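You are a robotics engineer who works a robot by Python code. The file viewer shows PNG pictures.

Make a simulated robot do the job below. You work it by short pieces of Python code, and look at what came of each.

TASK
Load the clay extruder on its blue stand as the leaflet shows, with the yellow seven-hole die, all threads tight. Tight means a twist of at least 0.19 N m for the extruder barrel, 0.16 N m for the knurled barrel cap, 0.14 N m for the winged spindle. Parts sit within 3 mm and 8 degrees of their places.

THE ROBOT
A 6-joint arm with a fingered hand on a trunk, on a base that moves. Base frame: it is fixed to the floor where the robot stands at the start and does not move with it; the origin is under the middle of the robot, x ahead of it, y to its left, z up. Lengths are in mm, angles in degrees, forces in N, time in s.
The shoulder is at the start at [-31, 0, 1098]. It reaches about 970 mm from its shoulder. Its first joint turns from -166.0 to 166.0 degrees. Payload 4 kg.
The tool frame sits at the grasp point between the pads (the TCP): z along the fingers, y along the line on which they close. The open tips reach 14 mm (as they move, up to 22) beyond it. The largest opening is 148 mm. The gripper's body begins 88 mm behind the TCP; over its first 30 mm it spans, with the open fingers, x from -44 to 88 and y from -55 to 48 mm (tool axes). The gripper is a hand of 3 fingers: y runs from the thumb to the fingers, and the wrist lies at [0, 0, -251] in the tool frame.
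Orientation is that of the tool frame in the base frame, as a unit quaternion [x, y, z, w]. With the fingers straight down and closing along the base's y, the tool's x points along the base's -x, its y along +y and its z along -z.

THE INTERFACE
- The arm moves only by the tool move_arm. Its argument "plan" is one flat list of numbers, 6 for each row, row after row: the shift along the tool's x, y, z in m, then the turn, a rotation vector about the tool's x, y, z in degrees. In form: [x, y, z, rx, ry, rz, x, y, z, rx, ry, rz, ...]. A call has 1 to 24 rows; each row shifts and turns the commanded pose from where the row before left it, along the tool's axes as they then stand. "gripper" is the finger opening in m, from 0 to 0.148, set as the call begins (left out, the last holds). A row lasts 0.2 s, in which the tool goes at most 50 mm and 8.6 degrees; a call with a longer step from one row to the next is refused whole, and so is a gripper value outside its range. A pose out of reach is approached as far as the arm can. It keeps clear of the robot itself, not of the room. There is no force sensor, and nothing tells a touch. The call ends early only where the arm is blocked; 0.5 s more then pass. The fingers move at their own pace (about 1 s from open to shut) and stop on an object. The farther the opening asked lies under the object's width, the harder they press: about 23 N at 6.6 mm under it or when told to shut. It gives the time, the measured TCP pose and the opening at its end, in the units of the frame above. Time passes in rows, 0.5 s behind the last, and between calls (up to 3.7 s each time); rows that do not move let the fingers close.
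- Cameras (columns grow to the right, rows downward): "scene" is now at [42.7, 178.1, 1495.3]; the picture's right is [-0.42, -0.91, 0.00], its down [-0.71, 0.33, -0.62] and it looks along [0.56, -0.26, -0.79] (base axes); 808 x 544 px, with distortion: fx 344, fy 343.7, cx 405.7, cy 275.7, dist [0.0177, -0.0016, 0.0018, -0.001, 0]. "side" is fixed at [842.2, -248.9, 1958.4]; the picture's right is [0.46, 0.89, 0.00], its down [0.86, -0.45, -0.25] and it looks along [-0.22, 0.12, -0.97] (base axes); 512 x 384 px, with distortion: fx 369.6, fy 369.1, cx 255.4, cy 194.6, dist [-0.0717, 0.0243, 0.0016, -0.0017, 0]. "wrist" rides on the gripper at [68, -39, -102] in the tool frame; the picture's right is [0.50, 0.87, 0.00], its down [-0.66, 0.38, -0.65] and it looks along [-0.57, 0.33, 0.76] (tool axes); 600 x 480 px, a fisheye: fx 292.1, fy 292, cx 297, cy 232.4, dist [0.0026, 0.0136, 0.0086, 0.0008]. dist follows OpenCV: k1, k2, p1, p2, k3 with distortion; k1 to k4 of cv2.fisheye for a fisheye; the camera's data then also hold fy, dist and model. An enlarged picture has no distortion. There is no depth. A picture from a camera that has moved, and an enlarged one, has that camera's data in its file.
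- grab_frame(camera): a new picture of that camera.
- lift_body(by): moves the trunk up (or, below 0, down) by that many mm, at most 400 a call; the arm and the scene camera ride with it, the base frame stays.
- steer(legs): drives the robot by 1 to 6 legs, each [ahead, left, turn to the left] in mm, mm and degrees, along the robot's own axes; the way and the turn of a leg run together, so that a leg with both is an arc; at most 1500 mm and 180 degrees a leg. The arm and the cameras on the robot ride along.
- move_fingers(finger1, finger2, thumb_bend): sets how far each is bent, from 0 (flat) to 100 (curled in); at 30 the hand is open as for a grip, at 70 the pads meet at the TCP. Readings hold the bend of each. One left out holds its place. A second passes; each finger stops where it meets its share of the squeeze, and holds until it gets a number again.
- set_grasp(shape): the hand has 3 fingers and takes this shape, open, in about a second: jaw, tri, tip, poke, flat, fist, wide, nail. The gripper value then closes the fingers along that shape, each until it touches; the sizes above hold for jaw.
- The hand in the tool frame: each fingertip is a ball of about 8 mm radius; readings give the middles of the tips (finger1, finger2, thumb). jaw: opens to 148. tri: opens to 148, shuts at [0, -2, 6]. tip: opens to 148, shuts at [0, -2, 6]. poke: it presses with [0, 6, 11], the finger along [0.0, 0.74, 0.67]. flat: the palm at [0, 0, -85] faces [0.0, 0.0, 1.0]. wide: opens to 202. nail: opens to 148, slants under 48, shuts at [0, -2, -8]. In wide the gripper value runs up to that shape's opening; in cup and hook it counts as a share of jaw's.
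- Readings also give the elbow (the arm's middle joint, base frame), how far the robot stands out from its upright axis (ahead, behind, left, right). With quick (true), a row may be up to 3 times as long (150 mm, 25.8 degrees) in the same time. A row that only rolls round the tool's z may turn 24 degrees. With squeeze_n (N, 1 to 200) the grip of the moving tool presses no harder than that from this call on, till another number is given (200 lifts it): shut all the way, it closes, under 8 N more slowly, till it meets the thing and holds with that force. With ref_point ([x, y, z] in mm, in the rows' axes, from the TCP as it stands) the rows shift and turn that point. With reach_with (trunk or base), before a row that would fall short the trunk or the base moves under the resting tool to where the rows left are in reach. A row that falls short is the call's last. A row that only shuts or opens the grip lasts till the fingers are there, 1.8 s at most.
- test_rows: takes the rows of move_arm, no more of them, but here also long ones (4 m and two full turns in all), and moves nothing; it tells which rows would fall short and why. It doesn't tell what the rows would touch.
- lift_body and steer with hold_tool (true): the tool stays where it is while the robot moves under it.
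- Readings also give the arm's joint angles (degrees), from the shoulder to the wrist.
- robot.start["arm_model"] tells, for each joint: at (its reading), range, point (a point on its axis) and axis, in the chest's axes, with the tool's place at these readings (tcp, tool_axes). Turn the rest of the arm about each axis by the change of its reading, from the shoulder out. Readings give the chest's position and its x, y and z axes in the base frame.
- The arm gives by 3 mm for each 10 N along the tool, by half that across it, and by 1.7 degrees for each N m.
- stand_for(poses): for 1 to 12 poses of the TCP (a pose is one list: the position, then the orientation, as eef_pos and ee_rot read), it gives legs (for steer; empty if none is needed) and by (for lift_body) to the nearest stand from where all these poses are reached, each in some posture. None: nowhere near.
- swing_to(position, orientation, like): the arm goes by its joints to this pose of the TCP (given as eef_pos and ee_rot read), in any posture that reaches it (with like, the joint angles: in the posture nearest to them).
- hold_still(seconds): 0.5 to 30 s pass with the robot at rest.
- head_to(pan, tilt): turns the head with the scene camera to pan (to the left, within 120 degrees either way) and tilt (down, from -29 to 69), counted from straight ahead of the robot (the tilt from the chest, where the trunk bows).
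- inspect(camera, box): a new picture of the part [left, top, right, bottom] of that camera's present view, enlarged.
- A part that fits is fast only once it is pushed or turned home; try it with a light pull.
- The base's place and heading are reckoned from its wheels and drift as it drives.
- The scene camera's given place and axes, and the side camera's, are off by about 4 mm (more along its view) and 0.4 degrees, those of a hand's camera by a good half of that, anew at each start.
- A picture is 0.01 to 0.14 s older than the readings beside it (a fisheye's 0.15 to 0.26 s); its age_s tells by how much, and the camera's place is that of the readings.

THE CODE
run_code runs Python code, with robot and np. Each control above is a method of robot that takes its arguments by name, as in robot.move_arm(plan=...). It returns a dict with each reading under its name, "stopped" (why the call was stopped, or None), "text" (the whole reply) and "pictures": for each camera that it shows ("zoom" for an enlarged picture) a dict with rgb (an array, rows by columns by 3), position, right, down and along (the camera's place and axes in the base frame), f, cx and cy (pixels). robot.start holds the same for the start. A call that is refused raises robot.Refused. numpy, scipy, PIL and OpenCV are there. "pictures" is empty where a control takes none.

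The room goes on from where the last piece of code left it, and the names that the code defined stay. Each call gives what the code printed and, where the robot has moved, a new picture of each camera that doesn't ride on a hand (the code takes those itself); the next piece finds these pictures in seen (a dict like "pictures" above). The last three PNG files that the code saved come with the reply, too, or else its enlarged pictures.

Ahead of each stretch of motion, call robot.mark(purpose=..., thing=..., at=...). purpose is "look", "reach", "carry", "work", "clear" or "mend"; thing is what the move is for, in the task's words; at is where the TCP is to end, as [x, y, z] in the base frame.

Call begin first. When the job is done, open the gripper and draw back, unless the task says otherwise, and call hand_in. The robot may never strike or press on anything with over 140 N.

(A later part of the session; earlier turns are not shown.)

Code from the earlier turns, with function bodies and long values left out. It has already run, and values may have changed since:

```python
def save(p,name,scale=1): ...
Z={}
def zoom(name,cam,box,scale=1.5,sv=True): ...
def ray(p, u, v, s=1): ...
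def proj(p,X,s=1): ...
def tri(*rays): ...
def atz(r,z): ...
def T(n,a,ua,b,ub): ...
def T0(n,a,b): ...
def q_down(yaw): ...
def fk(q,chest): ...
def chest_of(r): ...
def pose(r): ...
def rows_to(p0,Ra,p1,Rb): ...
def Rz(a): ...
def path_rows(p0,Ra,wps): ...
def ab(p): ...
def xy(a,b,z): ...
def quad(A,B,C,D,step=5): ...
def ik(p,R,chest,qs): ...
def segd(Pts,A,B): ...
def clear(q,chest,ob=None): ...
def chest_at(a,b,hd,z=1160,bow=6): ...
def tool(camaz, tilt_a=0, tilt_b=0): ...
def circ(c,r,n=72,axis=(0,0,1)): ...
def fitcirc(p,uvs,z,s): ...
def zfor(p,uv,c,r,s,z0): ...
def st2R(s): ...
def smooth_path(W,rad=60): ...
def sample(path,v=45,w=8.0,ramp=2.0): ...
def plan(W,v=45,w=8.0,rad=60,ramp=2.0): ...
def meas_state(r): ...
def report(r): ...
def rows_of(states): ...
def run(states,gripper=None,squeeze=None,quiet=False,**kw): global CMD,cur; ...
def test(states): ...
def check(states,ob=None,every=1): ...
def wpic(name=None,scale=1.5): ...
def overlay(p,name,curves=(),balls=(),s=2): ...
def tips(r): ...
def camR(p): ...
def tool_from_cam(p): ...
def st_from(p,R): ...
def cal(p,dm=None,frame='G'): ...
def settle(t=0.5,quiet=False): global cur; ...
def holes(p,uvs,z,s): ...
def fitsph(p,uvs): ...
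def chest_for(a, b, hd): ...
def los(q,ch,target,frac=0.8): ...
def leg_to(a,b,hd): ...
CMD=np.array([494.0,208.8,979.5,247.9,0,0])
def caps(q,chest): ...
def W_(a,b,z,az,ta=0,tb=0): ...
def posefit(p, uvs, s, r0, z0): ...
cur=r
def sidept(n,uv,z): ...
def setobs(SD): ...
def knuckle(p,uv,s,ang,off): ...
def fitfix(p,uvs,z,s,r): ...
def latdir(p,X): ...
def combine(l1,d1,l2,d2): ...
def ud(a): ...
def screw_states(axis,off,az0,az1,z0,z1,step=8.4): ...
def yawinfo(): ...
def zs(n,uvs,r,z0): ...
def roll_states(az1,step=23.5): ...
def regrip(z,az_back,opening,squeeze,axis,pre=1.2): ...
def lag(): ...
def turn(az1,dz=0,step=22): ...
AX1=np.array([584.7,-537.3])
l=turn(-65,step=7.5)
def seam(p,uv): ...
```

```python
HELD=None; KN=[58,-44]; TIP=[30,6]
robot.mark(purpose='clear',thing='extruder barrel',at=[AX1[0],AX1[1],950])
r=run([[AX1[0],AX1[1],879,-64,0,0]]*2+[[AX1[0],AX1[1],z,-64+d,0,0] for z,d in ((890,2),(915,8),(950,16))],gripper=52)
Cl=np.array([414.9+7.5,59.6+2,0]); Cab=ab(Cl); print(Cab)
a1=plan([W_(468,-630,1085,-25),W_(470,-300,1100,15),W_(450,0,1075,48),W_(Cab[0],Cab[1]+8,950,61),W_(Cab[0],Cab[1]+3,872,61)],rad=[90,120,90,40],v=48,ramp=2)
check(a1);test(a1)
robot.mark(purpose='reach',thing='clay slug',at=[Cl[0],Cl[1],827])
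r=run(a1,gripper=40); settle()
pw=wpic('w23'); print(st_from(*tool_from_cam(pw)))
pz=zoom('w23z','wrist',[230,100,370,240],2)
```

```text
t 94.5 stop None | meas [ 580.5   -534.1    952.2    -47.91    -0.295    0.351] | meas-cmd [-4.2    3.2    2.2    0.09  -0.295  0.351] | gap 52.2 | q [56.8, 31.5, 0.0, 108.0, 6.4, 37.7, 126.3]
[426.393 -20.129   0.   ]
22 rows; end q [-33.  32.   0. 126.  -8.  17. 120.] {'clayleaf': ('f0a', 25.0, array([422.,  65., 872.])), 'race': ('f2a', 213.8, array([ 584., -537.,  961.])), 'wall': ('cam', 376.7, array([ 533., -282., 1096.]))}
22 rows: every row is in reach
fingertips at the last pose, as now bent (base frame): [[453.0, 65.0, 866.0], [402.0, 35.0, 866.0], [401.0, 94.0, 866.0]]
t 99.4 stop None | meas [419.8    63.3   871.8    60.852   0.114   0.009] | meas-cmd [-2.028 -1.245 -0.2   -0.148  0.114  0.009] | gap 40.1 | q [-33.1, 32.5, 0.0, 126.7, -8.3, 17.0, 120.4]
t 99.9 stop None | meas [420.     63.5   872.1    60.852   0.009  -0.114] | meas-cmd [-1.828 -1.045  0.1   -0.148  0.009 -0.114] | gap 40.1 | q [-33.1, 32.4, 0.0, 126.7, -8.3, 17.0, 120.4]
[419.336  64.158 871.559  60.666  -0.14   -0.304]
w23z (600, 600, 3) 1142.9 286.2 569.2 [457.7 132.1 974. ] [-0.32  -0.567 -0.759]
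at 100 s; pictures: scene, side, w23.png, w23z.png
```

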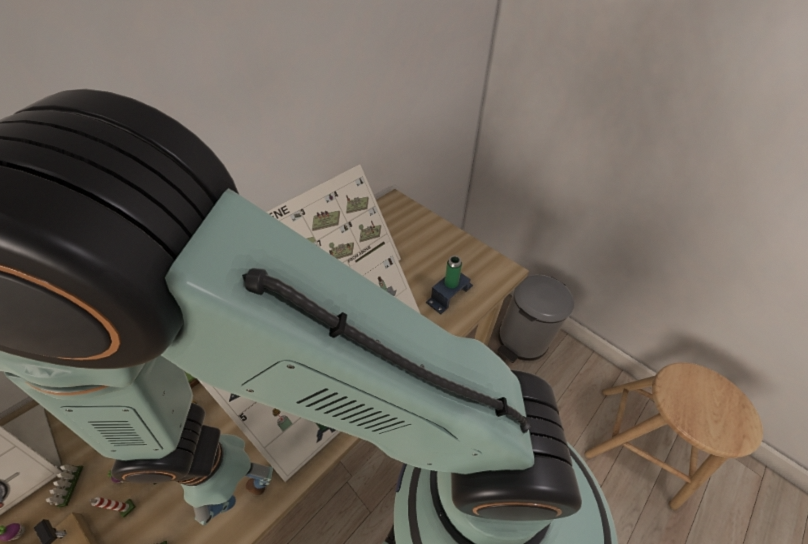

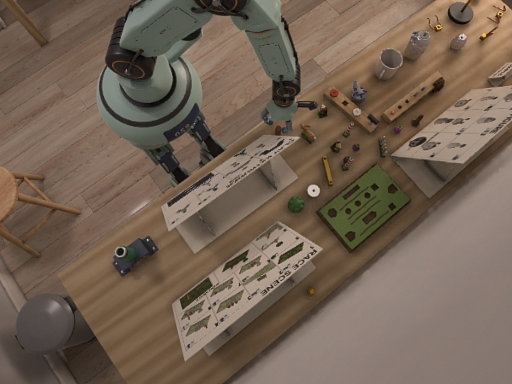

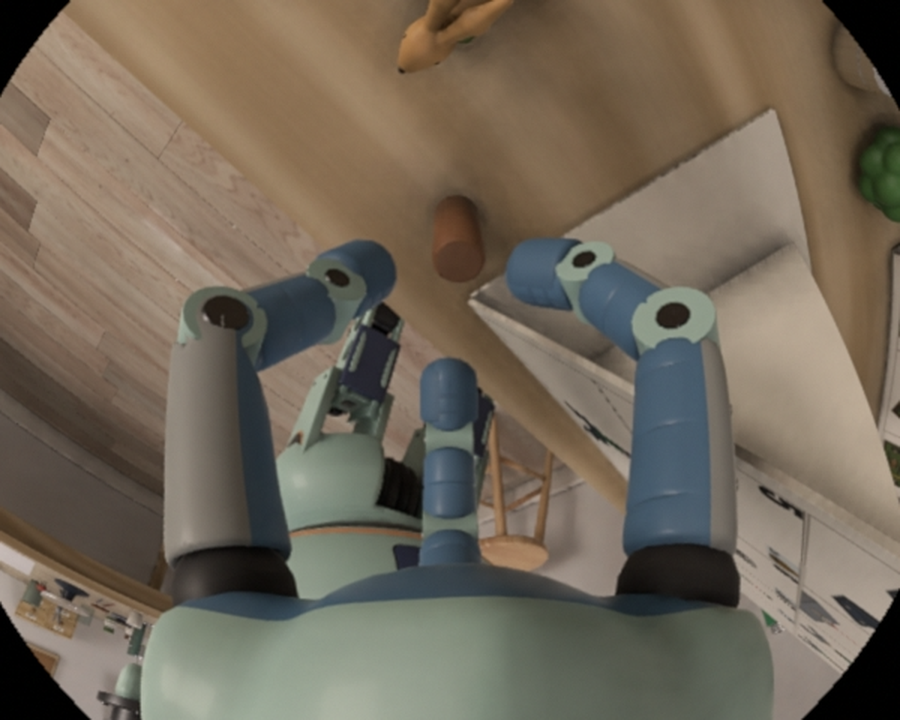

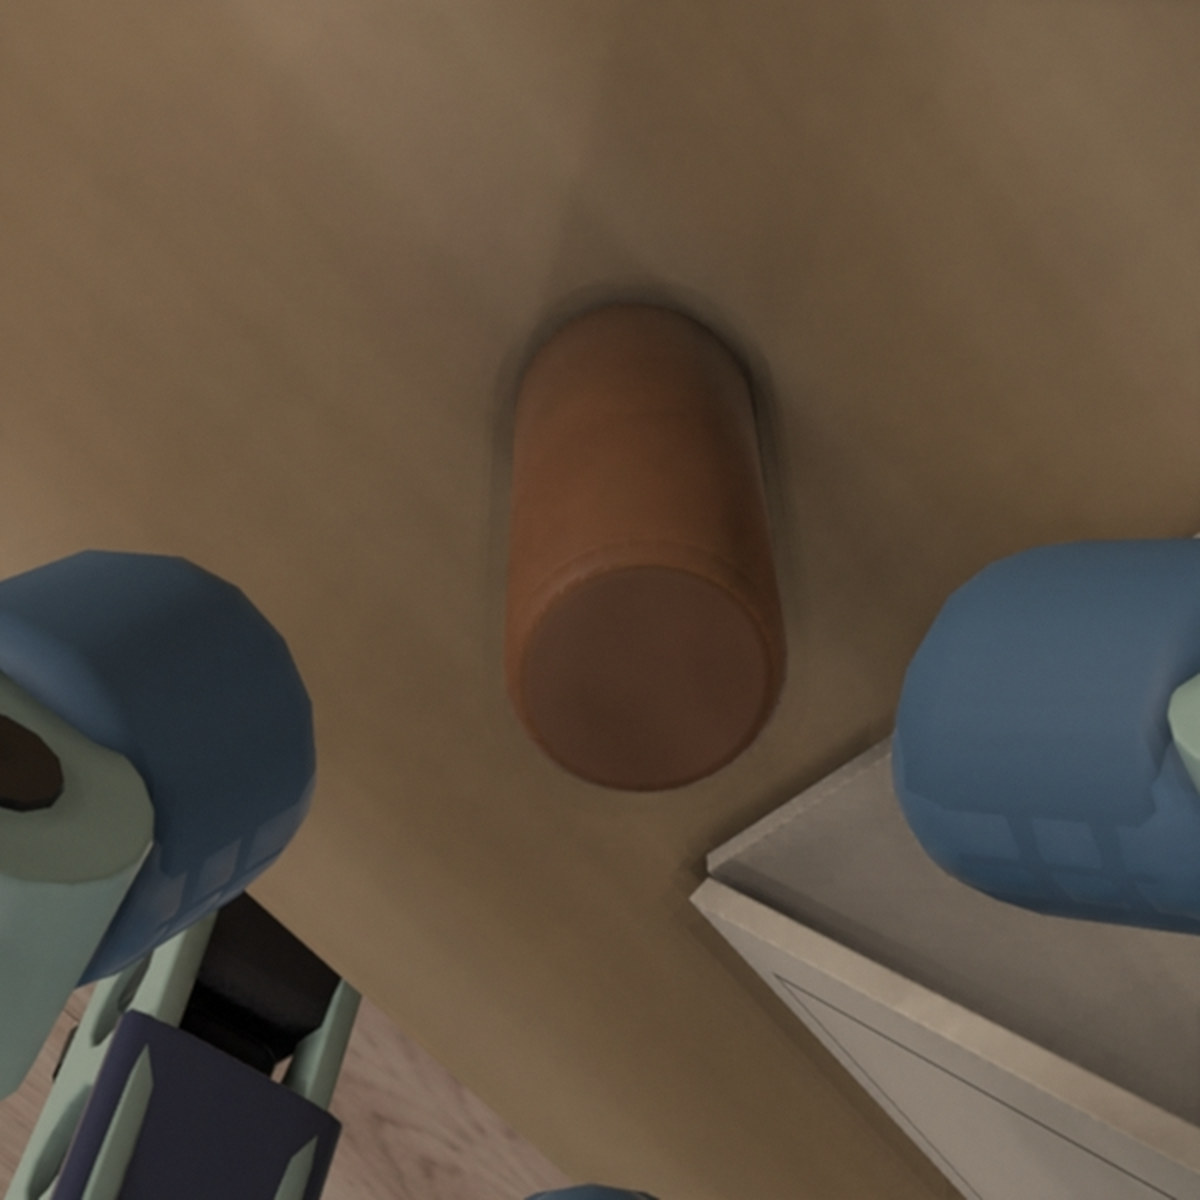

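```python
b=cal(Z['w23z']); tpG,_=tool_from_cam(Z['w23z']); zt=tpG[2]-871.9
top=fitcirc(b,[(521,678),(560,595),(645,565),(730,597),(771,675),(735,755),(645,786),(555,752)],827+zt,2); print(top)
print(fitcirc(b,[(504,660),(540,583),(645,543),(750,585),(787,660),(752,745)],825+zt,2), fitcirc(b,[(517,395),(550,337),(635,303),(715,335),(752,390)],781+zt,2))
print('leaf',ab(atz(ray(b,692,899,2),783)),ab(np.r_[top[0][:2],0]))
tgt=CMD[:2]+top[0][:2]-tpG[:2]; print(tgt)
a1=plan([[tgt[0],tgt[1],848,61,0,0],[tgt[0],tgt[1],827,61,0,0]],v=15,rad=10,ramp=1.5); check(a1)
r=run(a1); settle()
pz=zoom('w24z','wrist',[215,120,385,290],sv=False)
overlay(cal(pz,frame='T'),'o.png',curves=[circ([0,0,0],8.9),circ([0,0,2],10.3),circ([0,0,46],10.3)])
```

```text
(array([421.423,  59.912,   9.174]), np.float64(0.22499814538290686))
(array([421.104,  59.511,  10.486]), np.float64(0.1741259386126046)) (array([421.345,  59.81 ,  10.743]), np.float64(0.15038911864015958))
leaf [398.152 -63.787 783.   ] [425.112 -21.6     0.   ]
[423.914  60.298]
5 rows; end q [-32.  39.   0. 126. -12.  12. 123.] {'clayleaf': ('f1b', 9.4, array([424.,  60., 827.])), 'race': ('f0a', 257.6, array([424.,  60., 827.])), 'wall': ('cam', 448.0, array([424.,  60., 831.]))}
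t 101.2 stop None | meas [421.6    61.5   825.7    60.852   0.114   0.009] | meas-cmd [-2.314  1.202 -1.3   -0.148  0.114  0.009] | gap 40.1 | q [-32.3, 39.4, 0.0, 125.8, -12.4, 11.1, 123.8]
t 101.7 stop None | meas [421.6    61.7   826.2    60.852   0.009  -0.114] | meas-cmd [-2.314  1.402 -0.8   -0.148  0.009 -0.114] | gap 40.1 | q [-32.3, 39.3, 0.0, 125.8, -12.4, 11.1, 123.8]
w24z (600, 600, 3) 951.8 288.6 400.8 [459.2 126.9 929. ] [-0.32  -0.566 -0.76 ]
at 102 s; pictures: scene, side, o.png
```

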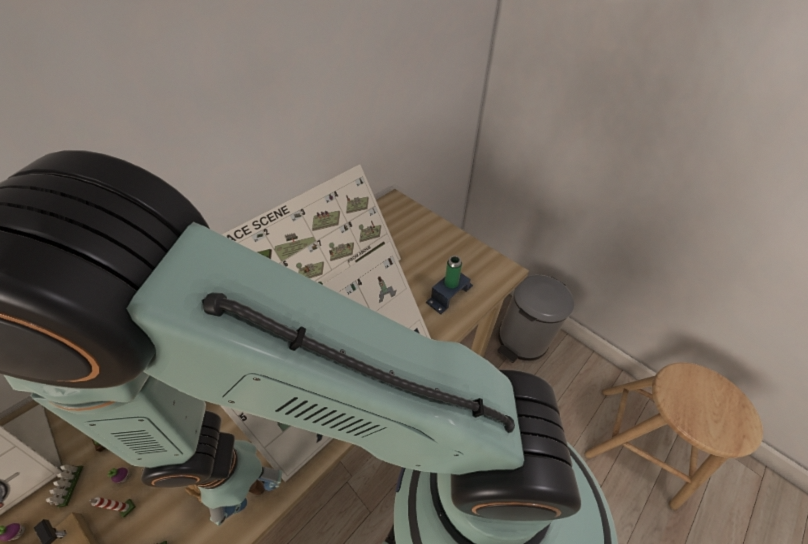

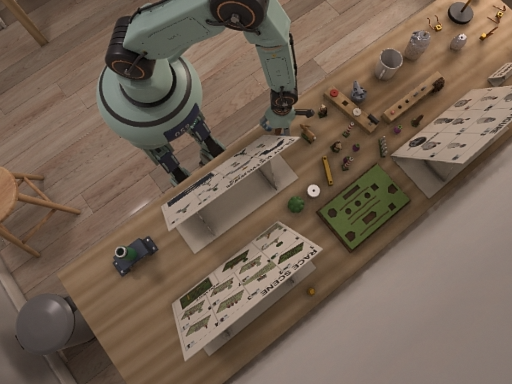

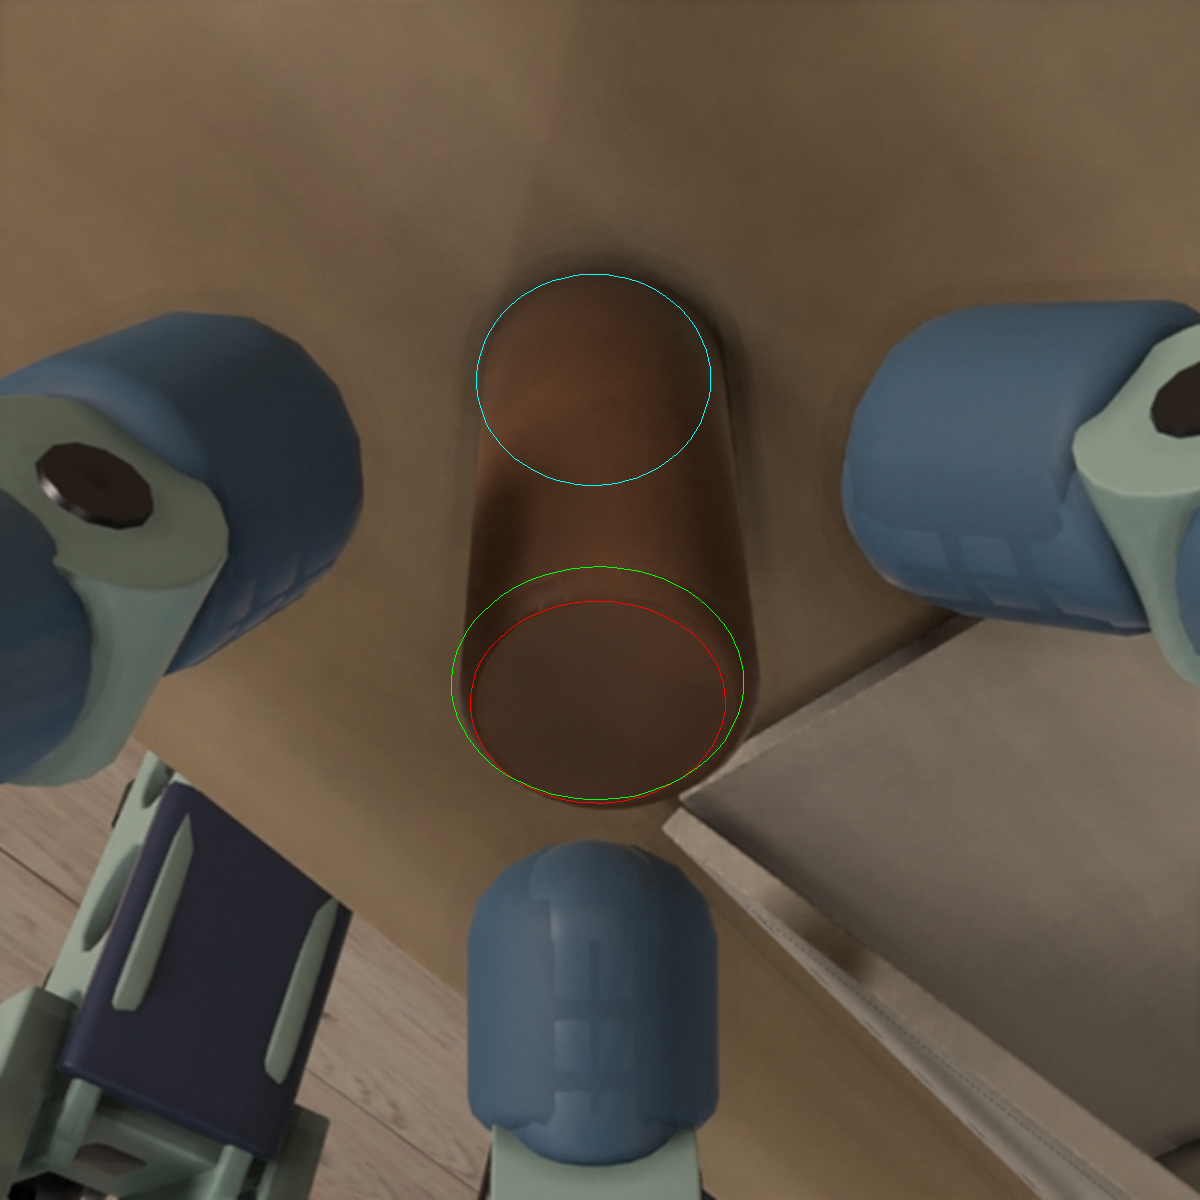

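```python
r=run([[424.5,60.0,827,61,0,0]]*6,gripper=0,squeeze=7); print(r['fingertips'])
if r['finger_gap']>21: settle(); print(cur['fingertips'])
assert 14<cur['finger_gap']<22
HELD=[5,38,12]; KN=[54,-43]; TIP=[17,6]
Cab=ab(CMD[:3])
a1=plan([W_(Cab[0],Cab[1]+2,850,61),W_(Cab[0]+2,Cab[1]+8,1000,56),W_(450,-300,1015,35),W_(458,-560,1010,18),[AX1[0],AX1[1],1005,13,0,0],[AX1[0],AX1[1],983,13,0,0]],rad=[10,70,120,50,15],v=45,ramp=2.5)
check(a1);test(a1)
robot.mark(purpose='carry',thing='clay slug',at=[AX1[0],AX1[1],940])
r=run(a1); settle(); print(cur['fingertips'])
pz=zoom('w25z','wrist',[235,110,365,250],2); print(tool_from_cam(pz)[0])
zoom('scene_s18','scene',[437,236,477,272],1.5)
```

```text
t 104.1 stop None | meas [421.6    61.7   826.2    60.852   0.009  -0.114] | meas-cmd [-2.9    1.7   -0.8   -0.148  0.009 -0.114] | gap 16.1 | q [-32.3, 39.3, 0.0, 125.8, -12.4, 11.1, 123.8]
[[13.9, 8.6, 5.8], [-15.5, 9.4, 4.6], [0.0, -14.6, 6.1]]
21 rows; end q [ 57.  29.   0. 106.   6.  43.  66.] {'clayleaf': ('f1b', 16.5, array([424.,  61., 835.])), 'race': ('cam', 228.0, array([ 585., -537.,  983.])), 'wall': ('cam', 374.2, array([ 585., -537.,  992.]))}
21 rows: every row is in reach
fingertips at the last pose, as now bent (base frame): [[593.0, -549.0, 978.0], [565.0, -541.0, 979.0], [586.0, -523.0, 978.0]]
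t 108.8 stop None | meas [ 580.5   -534.9    983.2     13.318   -0.509   -0.064] | meas-cmd [-4.2    2.4    0.2    0.318 -0.509 -0.064] | gap 16.1 | q [57.1, 28.3, 0.0, 106.9, 6.2, 42.2, 65.3]
t 109.3 stop None | meas [ 580.6   -534.9    983.1     13.318   -0.471    0.044] | meas-cmd [-4.1    2.4    0.1    0.318 -0.471  0.044] | gap 16.2 | q [57.1, 28.3, 0.0, 106.9, 6.2, 42.1, 65.4]
[[13.9, 8.6, 5.8], [-15.5, 9.4, 4.6], [-0.5, -14.7, 5.9]]
w25z (600, 600, 3) 1163.8 286.6 528.1 [ 656.  -518.2 1086.9] [-0.631 -0.15  -0.761]
[ 580.4   -536.179  984.219]
scene_s18 (545, 808, 3) 5209.1 -373.2 601.5 [ 159.6 -104.1 1561.9] [ 0.529 -0.366 -0.766]
at 109 s; pictures: scene, side, w25z.png, scene_s18.png
```

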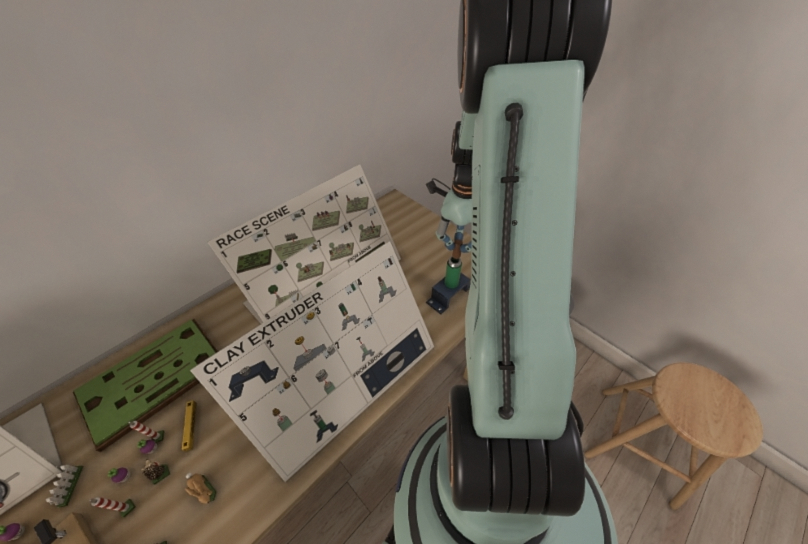

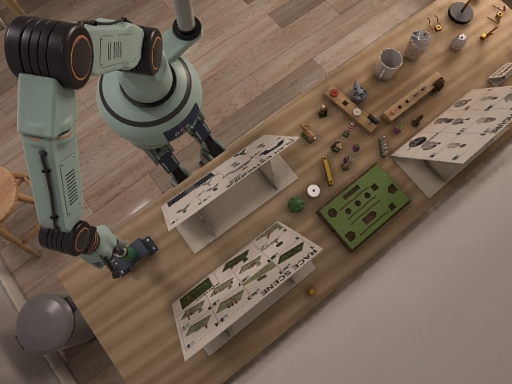

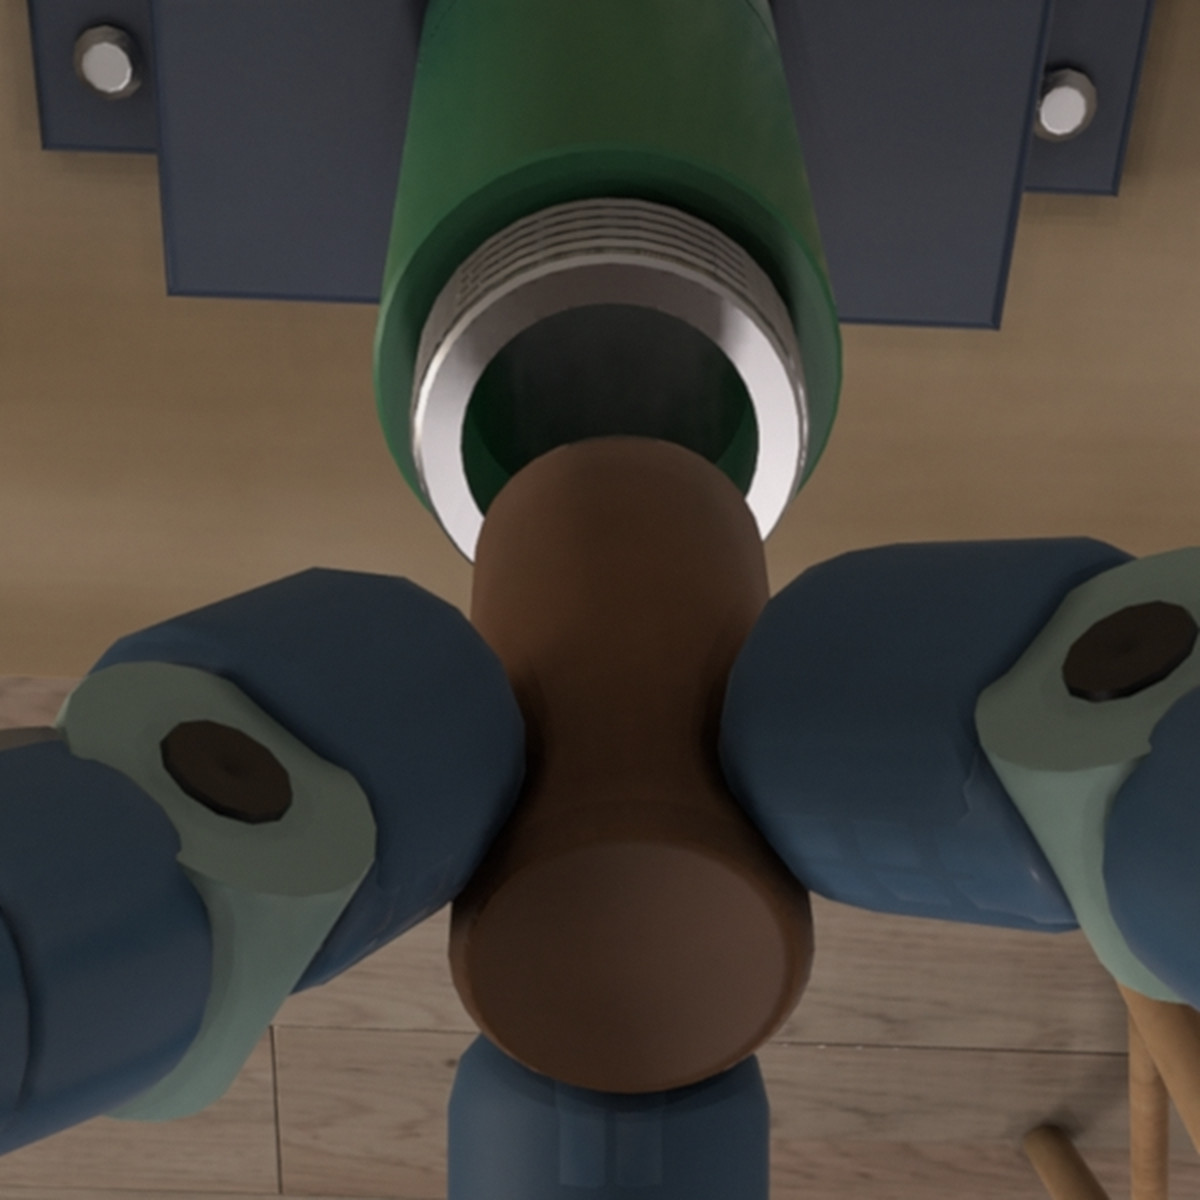

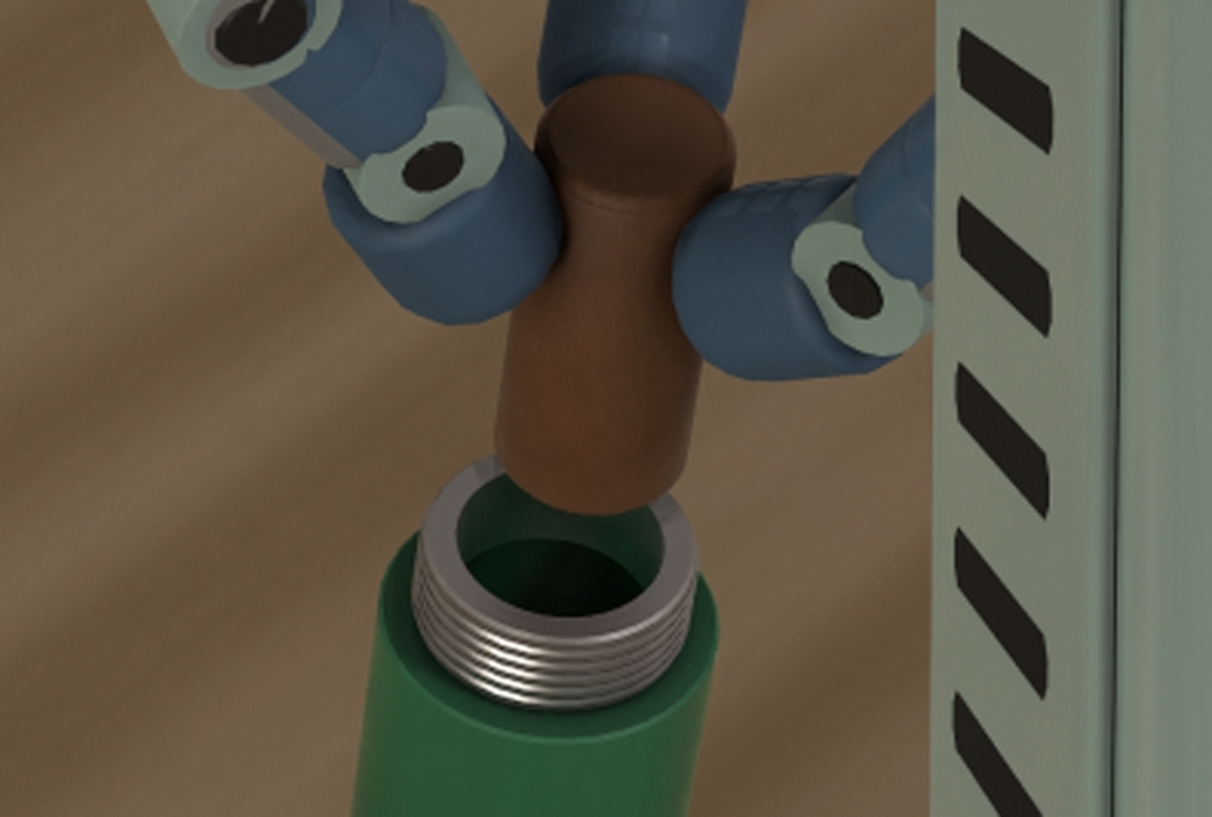

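```python
b=cal(Z['w25z']); tpG,_=tool_from_cam(Z['w25z']); zt=tpG[2]-983.3
for zb_ in (922,923):
    bore=fitcirc(b,[(461,445),(490,358),(545,316),(612,303),(690,324),(740,376),(759,440),(748,495),(478,505)],zb_+zt,2); print('bore',bore)
foot=fitcirc(b,[(476,560),(490,505),(540,457),(620,434),(700,455),(745,500),(763,550)],938+zt,2); print('foot',foot)
top=fitcirc(b,[(473,960),(520,875),(632,841),(740,872),(788,960),(740,1050),(630,1086),(520,1050)],984+zt,2); print('top',top,tpG)
p=Z['scene_s18']
boreS=fitcirc(p,[(457,535),(475,492),(490,598),(570,618),(640,597),(665,550),(657,515)],922.5,1.5); print(boreS)
footS=fitcirc(p,[(495,440),(510,474),(550,503),(600,515),(650,505),(680,480),(688,455)],938,1.5); print(footS)
topS=fitcirc(p,[(543,130),(575,86),(630,74),(700,98),(727,150),(700,187),(645,198),(570,173)],984,1.5); print(topS)
lW=latdir(b,foot[0]);lS=latdir(p,footS[0])
print(combine(lW,bore[0][:2]-foot[0][:2],lS,boreS[0][:2]-footS[0][:2]),'tilt',combine(lW,top[0][:2]-foot[0][:2],lS,topS[0][:2]-footS[0][:2]))
```

```text
bore (array([ 581.339, -537.398,   11.443]), np.float64(0.12301557419141496))
bore (array([ 581.804, -537.27 ,   11.374]), np.float64(0.12227744745302971))
foot (array([ 579.808, -538.274,   10.379]), np.float64(0.09292929773975445))
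top (array([ 579.393, -538.329,    8.964]), np.float64(0.1235700827573023)) [ 580.4   -536.179  984.219]
(array([ 573.514, -542.257,   11.656]), np.float64(0.39626921098868273))
(array([ 572.675, -543.909,   10.539]), np.float64(0.14288018515649625))
(array([ 573.819, -544.08 ,    9.453]), np.float64(0.2897309879454184))
[1.563 0.883] tilt [0.733 0.267]
at 109 s; pictures: none, as the robot has not moved
```

```python
X0,Y0=AX1[0]+1.5,AX1[1]+0.9
r=run([[X0,Y0,z,13,0,0] for z in (980,975,971.5)]); settle()
pz=zoom('w26z','wrist',[235,110,365,250],2); print(tool_from_cam(pz)[0])
zoom('scene_s19','scene',[437,236,477,272],1.5)
```

```text
t 110.3 stop None | meas [ 584.1   -534.7    972.5     13.318   -0.433    0.152] | meas-cmd [-2.1    1.7    1.     0.318 -0.433  0.152] | gap 16.2 | q [56.8, 29.6, 0.0, 106.9, 6.3, 40.8, 65.5]
t 110.8 stop None | meas [ 584.    -534.6    972.5     13.318   -0.216    0.076] | meas-cmd [-2.2    1.8    1.     0.318 -0.216  0.076] | gap 16.1 | q [56.8, 29.6, 0.0, 106.9, 6.3, 40.8, 65.5]
w26z (600, 600, 3) 1163.8 286.6 528.1 [ 658.4 -516.6 1074.4] [-0.63  -0.151 -0.761]
[ 582.84  -534.67   971.705]
scene_s19 (545, 808, 3) 5209.1 -373.2 601.5 [ 159.6 -104.1 1561.9] [ 0.529 -0.366 -0.766]
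at 111 s; pictures: scene, side, w26z.png, scene_s19.png
```

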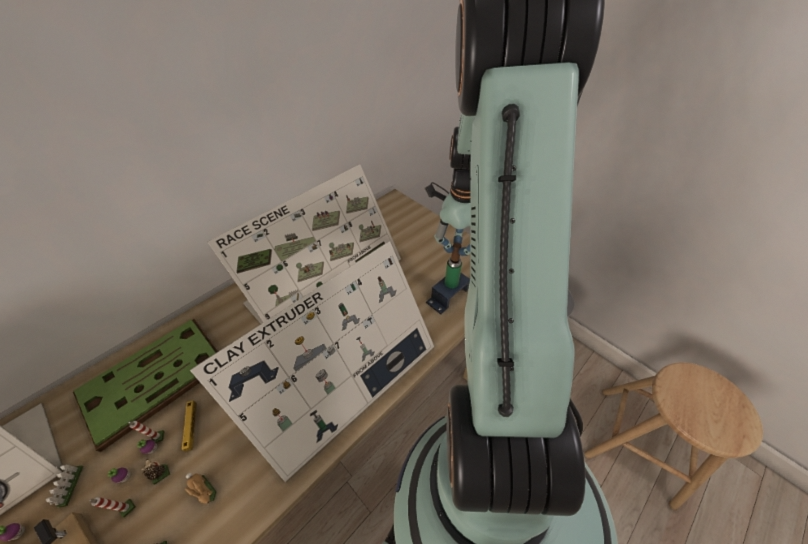

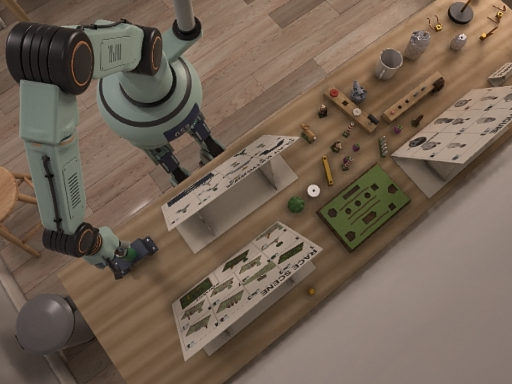

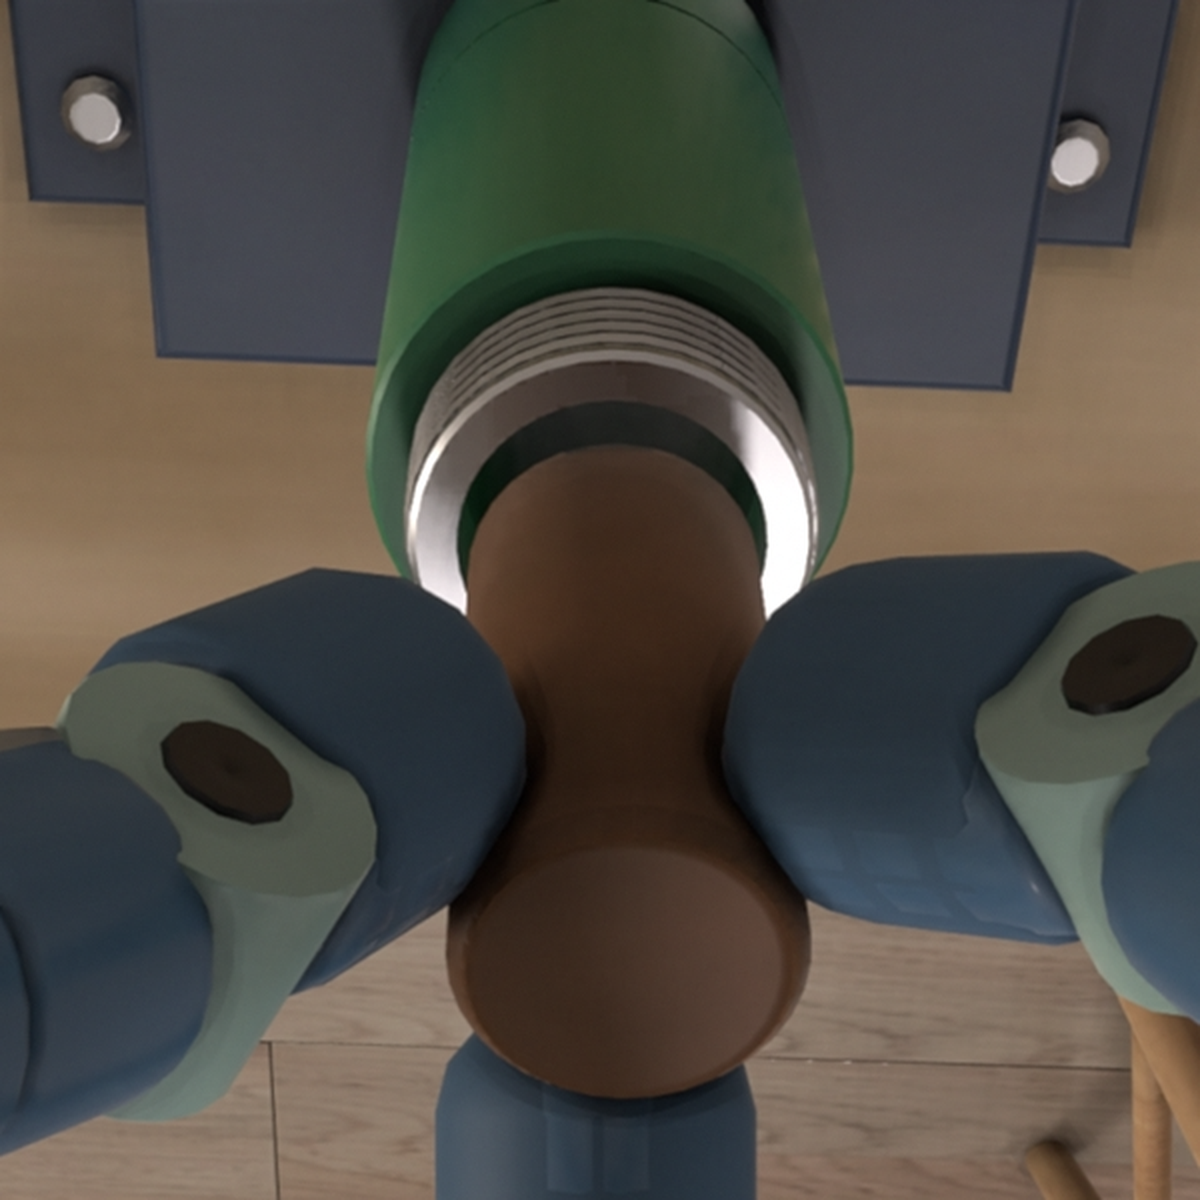

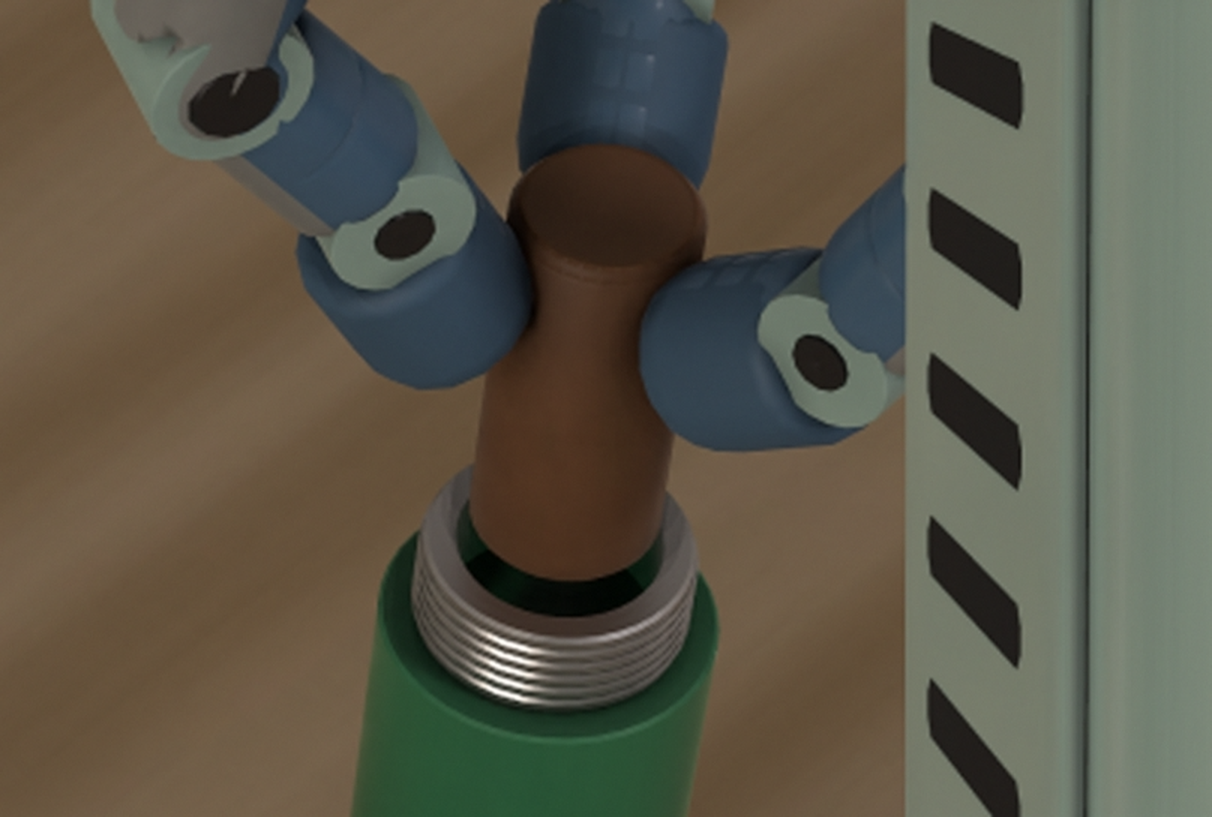

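```python
r=run([[X0-0.3*t,Y0-0.1*t,z,13,0,0] for t,z in zip(np.linspace(0,1,8),(969,965.5,961,955,949,944,940.5,938.5))])
if r['eef_pos'][2]-CMD[2]<2.2:
    pz=zoom('w27z','wrist',[235,110,365,250],2)
    robot.mark(purpose='clear',thing='clay slug',at=[X0,Y0,975])
    r=run([CMD]*3+[[CMD[0],CMD[1],z,13,0,0] for z in (945,960,975)],gripper=36)
    zoom('w28z','wrist',[235,110,365,250],2)
    zoom('scene_s20','scene',[437,236,477,272],1.5)
```

```text
t 112.6 stop None | meas [ 583.2   -535.6    940.9     13.318   -0.216    0.076] | meas-cmd [-2.7    0.9    2.4    0.318 -0.216  0.076] | gap 15.4 | q [56.6, 33.1, 0.0, 107.5, 6.9, 36.7, 64.9]
at 113 s; pictures: scene, side
```

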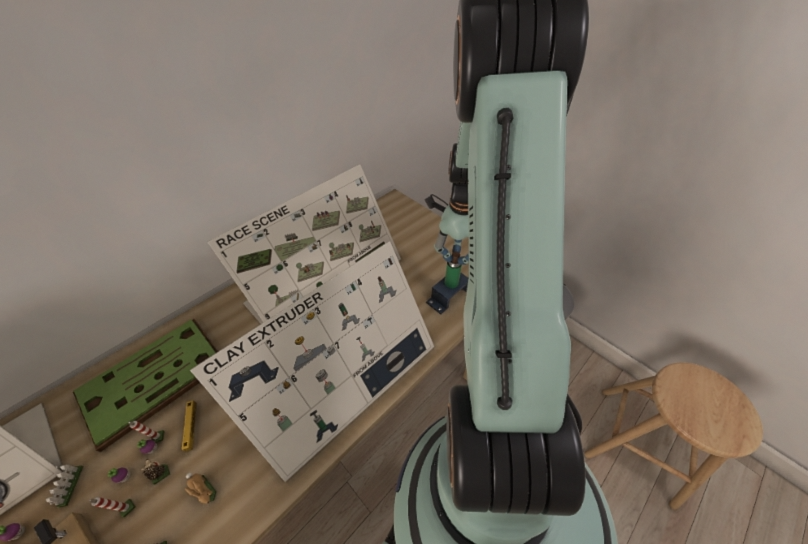

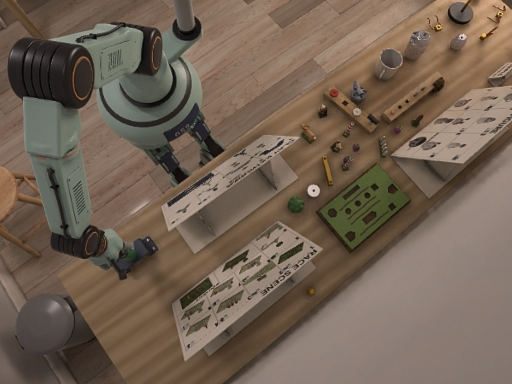

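```python
pz=zoom('w27z','wrist',[235,110,365,250],2); print(tool_from_cam(pz)[0])
zoom('scene_s20','scene',[437,236,477,272],1.5)
```

```text
w27z (600, 600, 3) 1163.8 286.6 528.1 [ 658.4 -517.8 1042.2] [-0.632 -0.149 -0.761]
[ 582.677 -535.656  939.588]
scene_s20 (545, 808, 3) 5209.1 -373.2 601.5 [ 159.6 -104.2 1562. ] [ 0.529 -0.366 -0.766]
at 113 s; pictures: w27z.png, scene_s20.png
```

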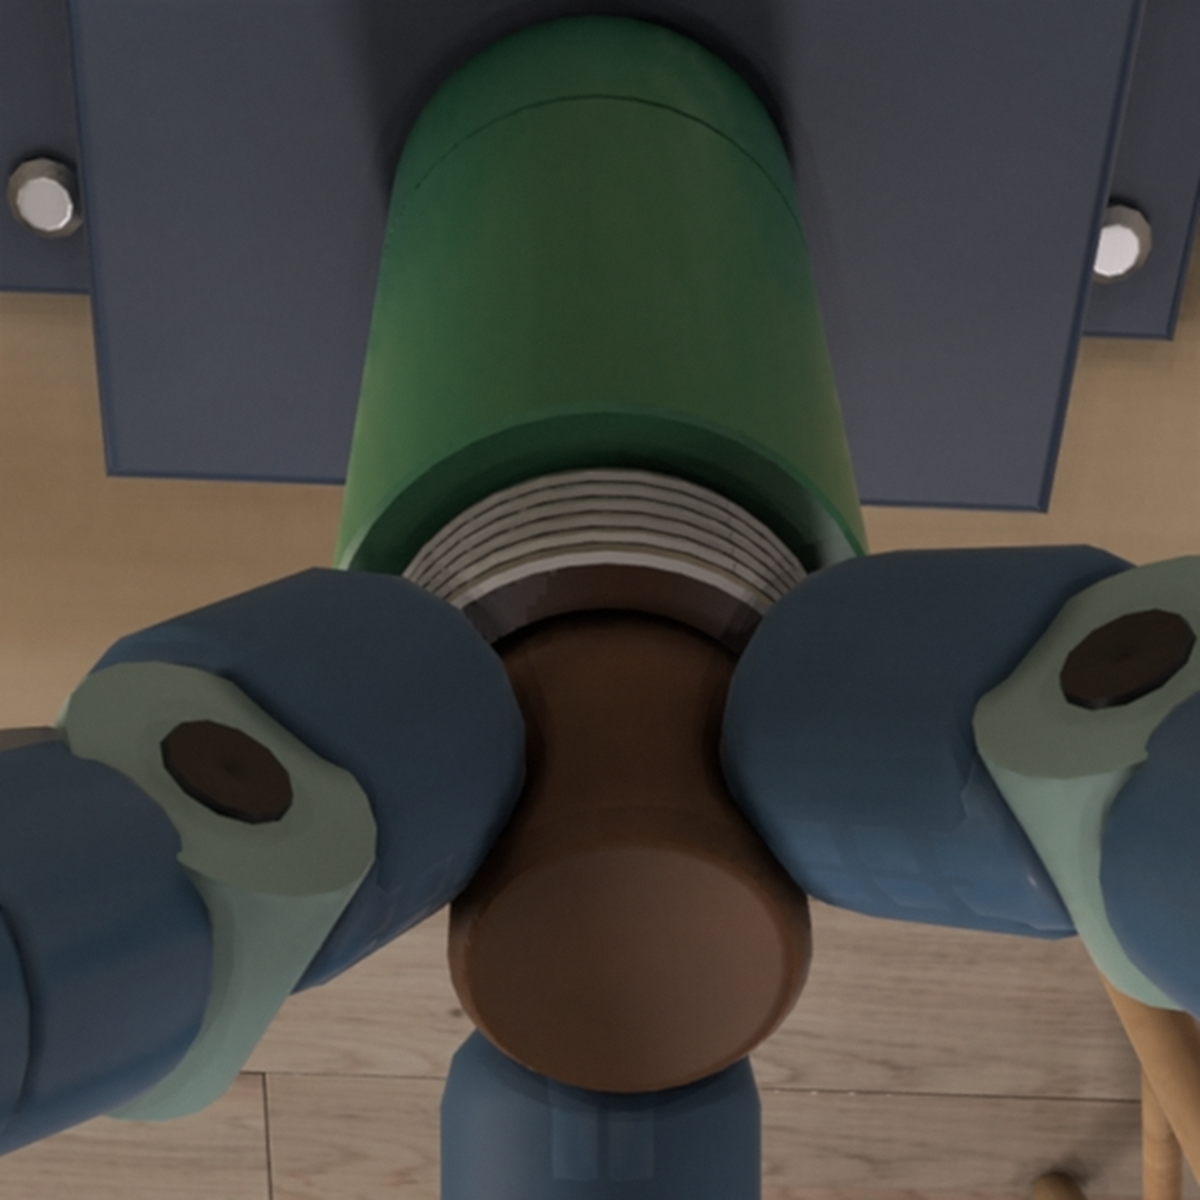

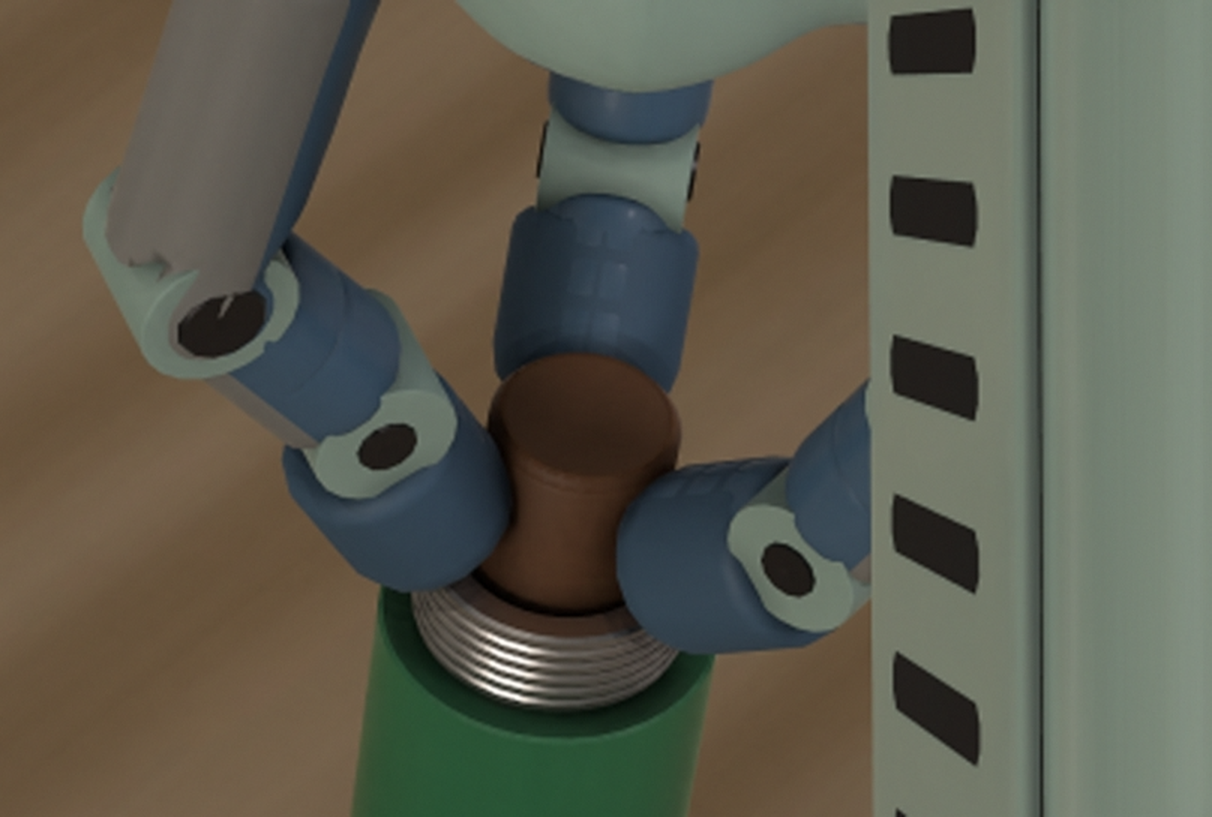

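```python
robot.mark(purpose='clear',thing='clay slug',at=[X0,Y0,1010])
r=run([CMD]*3+[[CMD[0],CMD[1],z,13,0,0] for z in (946,965,990,1010)],gripper=34)
zoom('w28z','wrist',[245,95,355,205],2); print(tool_from_cam(Z['w28z'])[0])
zoom('scene_s20','scene',[437,246,472,276],1.5)
zoom('side_s20','side',[105,238,141,268],2)
```

```text
t 115.0 stop None | meas [ 582.2   -536.1   1011.5     13.318   -0.471    0.044] | meas-cmd [-3.7    0.4    1.5    0.318 -0.471  0.044] | gap 34.1 | q [57.3, 25.6, 0.0, 105.9, 5.8, 45.9, 65.7]
w28z (600, 600, 3) 1425.6 283.2 734.2 [ 656.9 -517.8 1115. ] [-0.631 -0.151 -0.761]
[ 581.281 -535.956 1012.364]
scene_s20 (545, 808, 3) 5442.0 -368.2 505.2 [ 159.4 -104.  1561.9] [ 0.529 -0.366 -0.765]
side_s20 (384, 512, 3) 4628.1 1928.5 -546.5 [ 842.2 -248.9 1958.4] [-0.222  0.115 -0.968]
at 115 s; pictures: scene, side, w28z.png, scene_s20.png, side_s20.png
```

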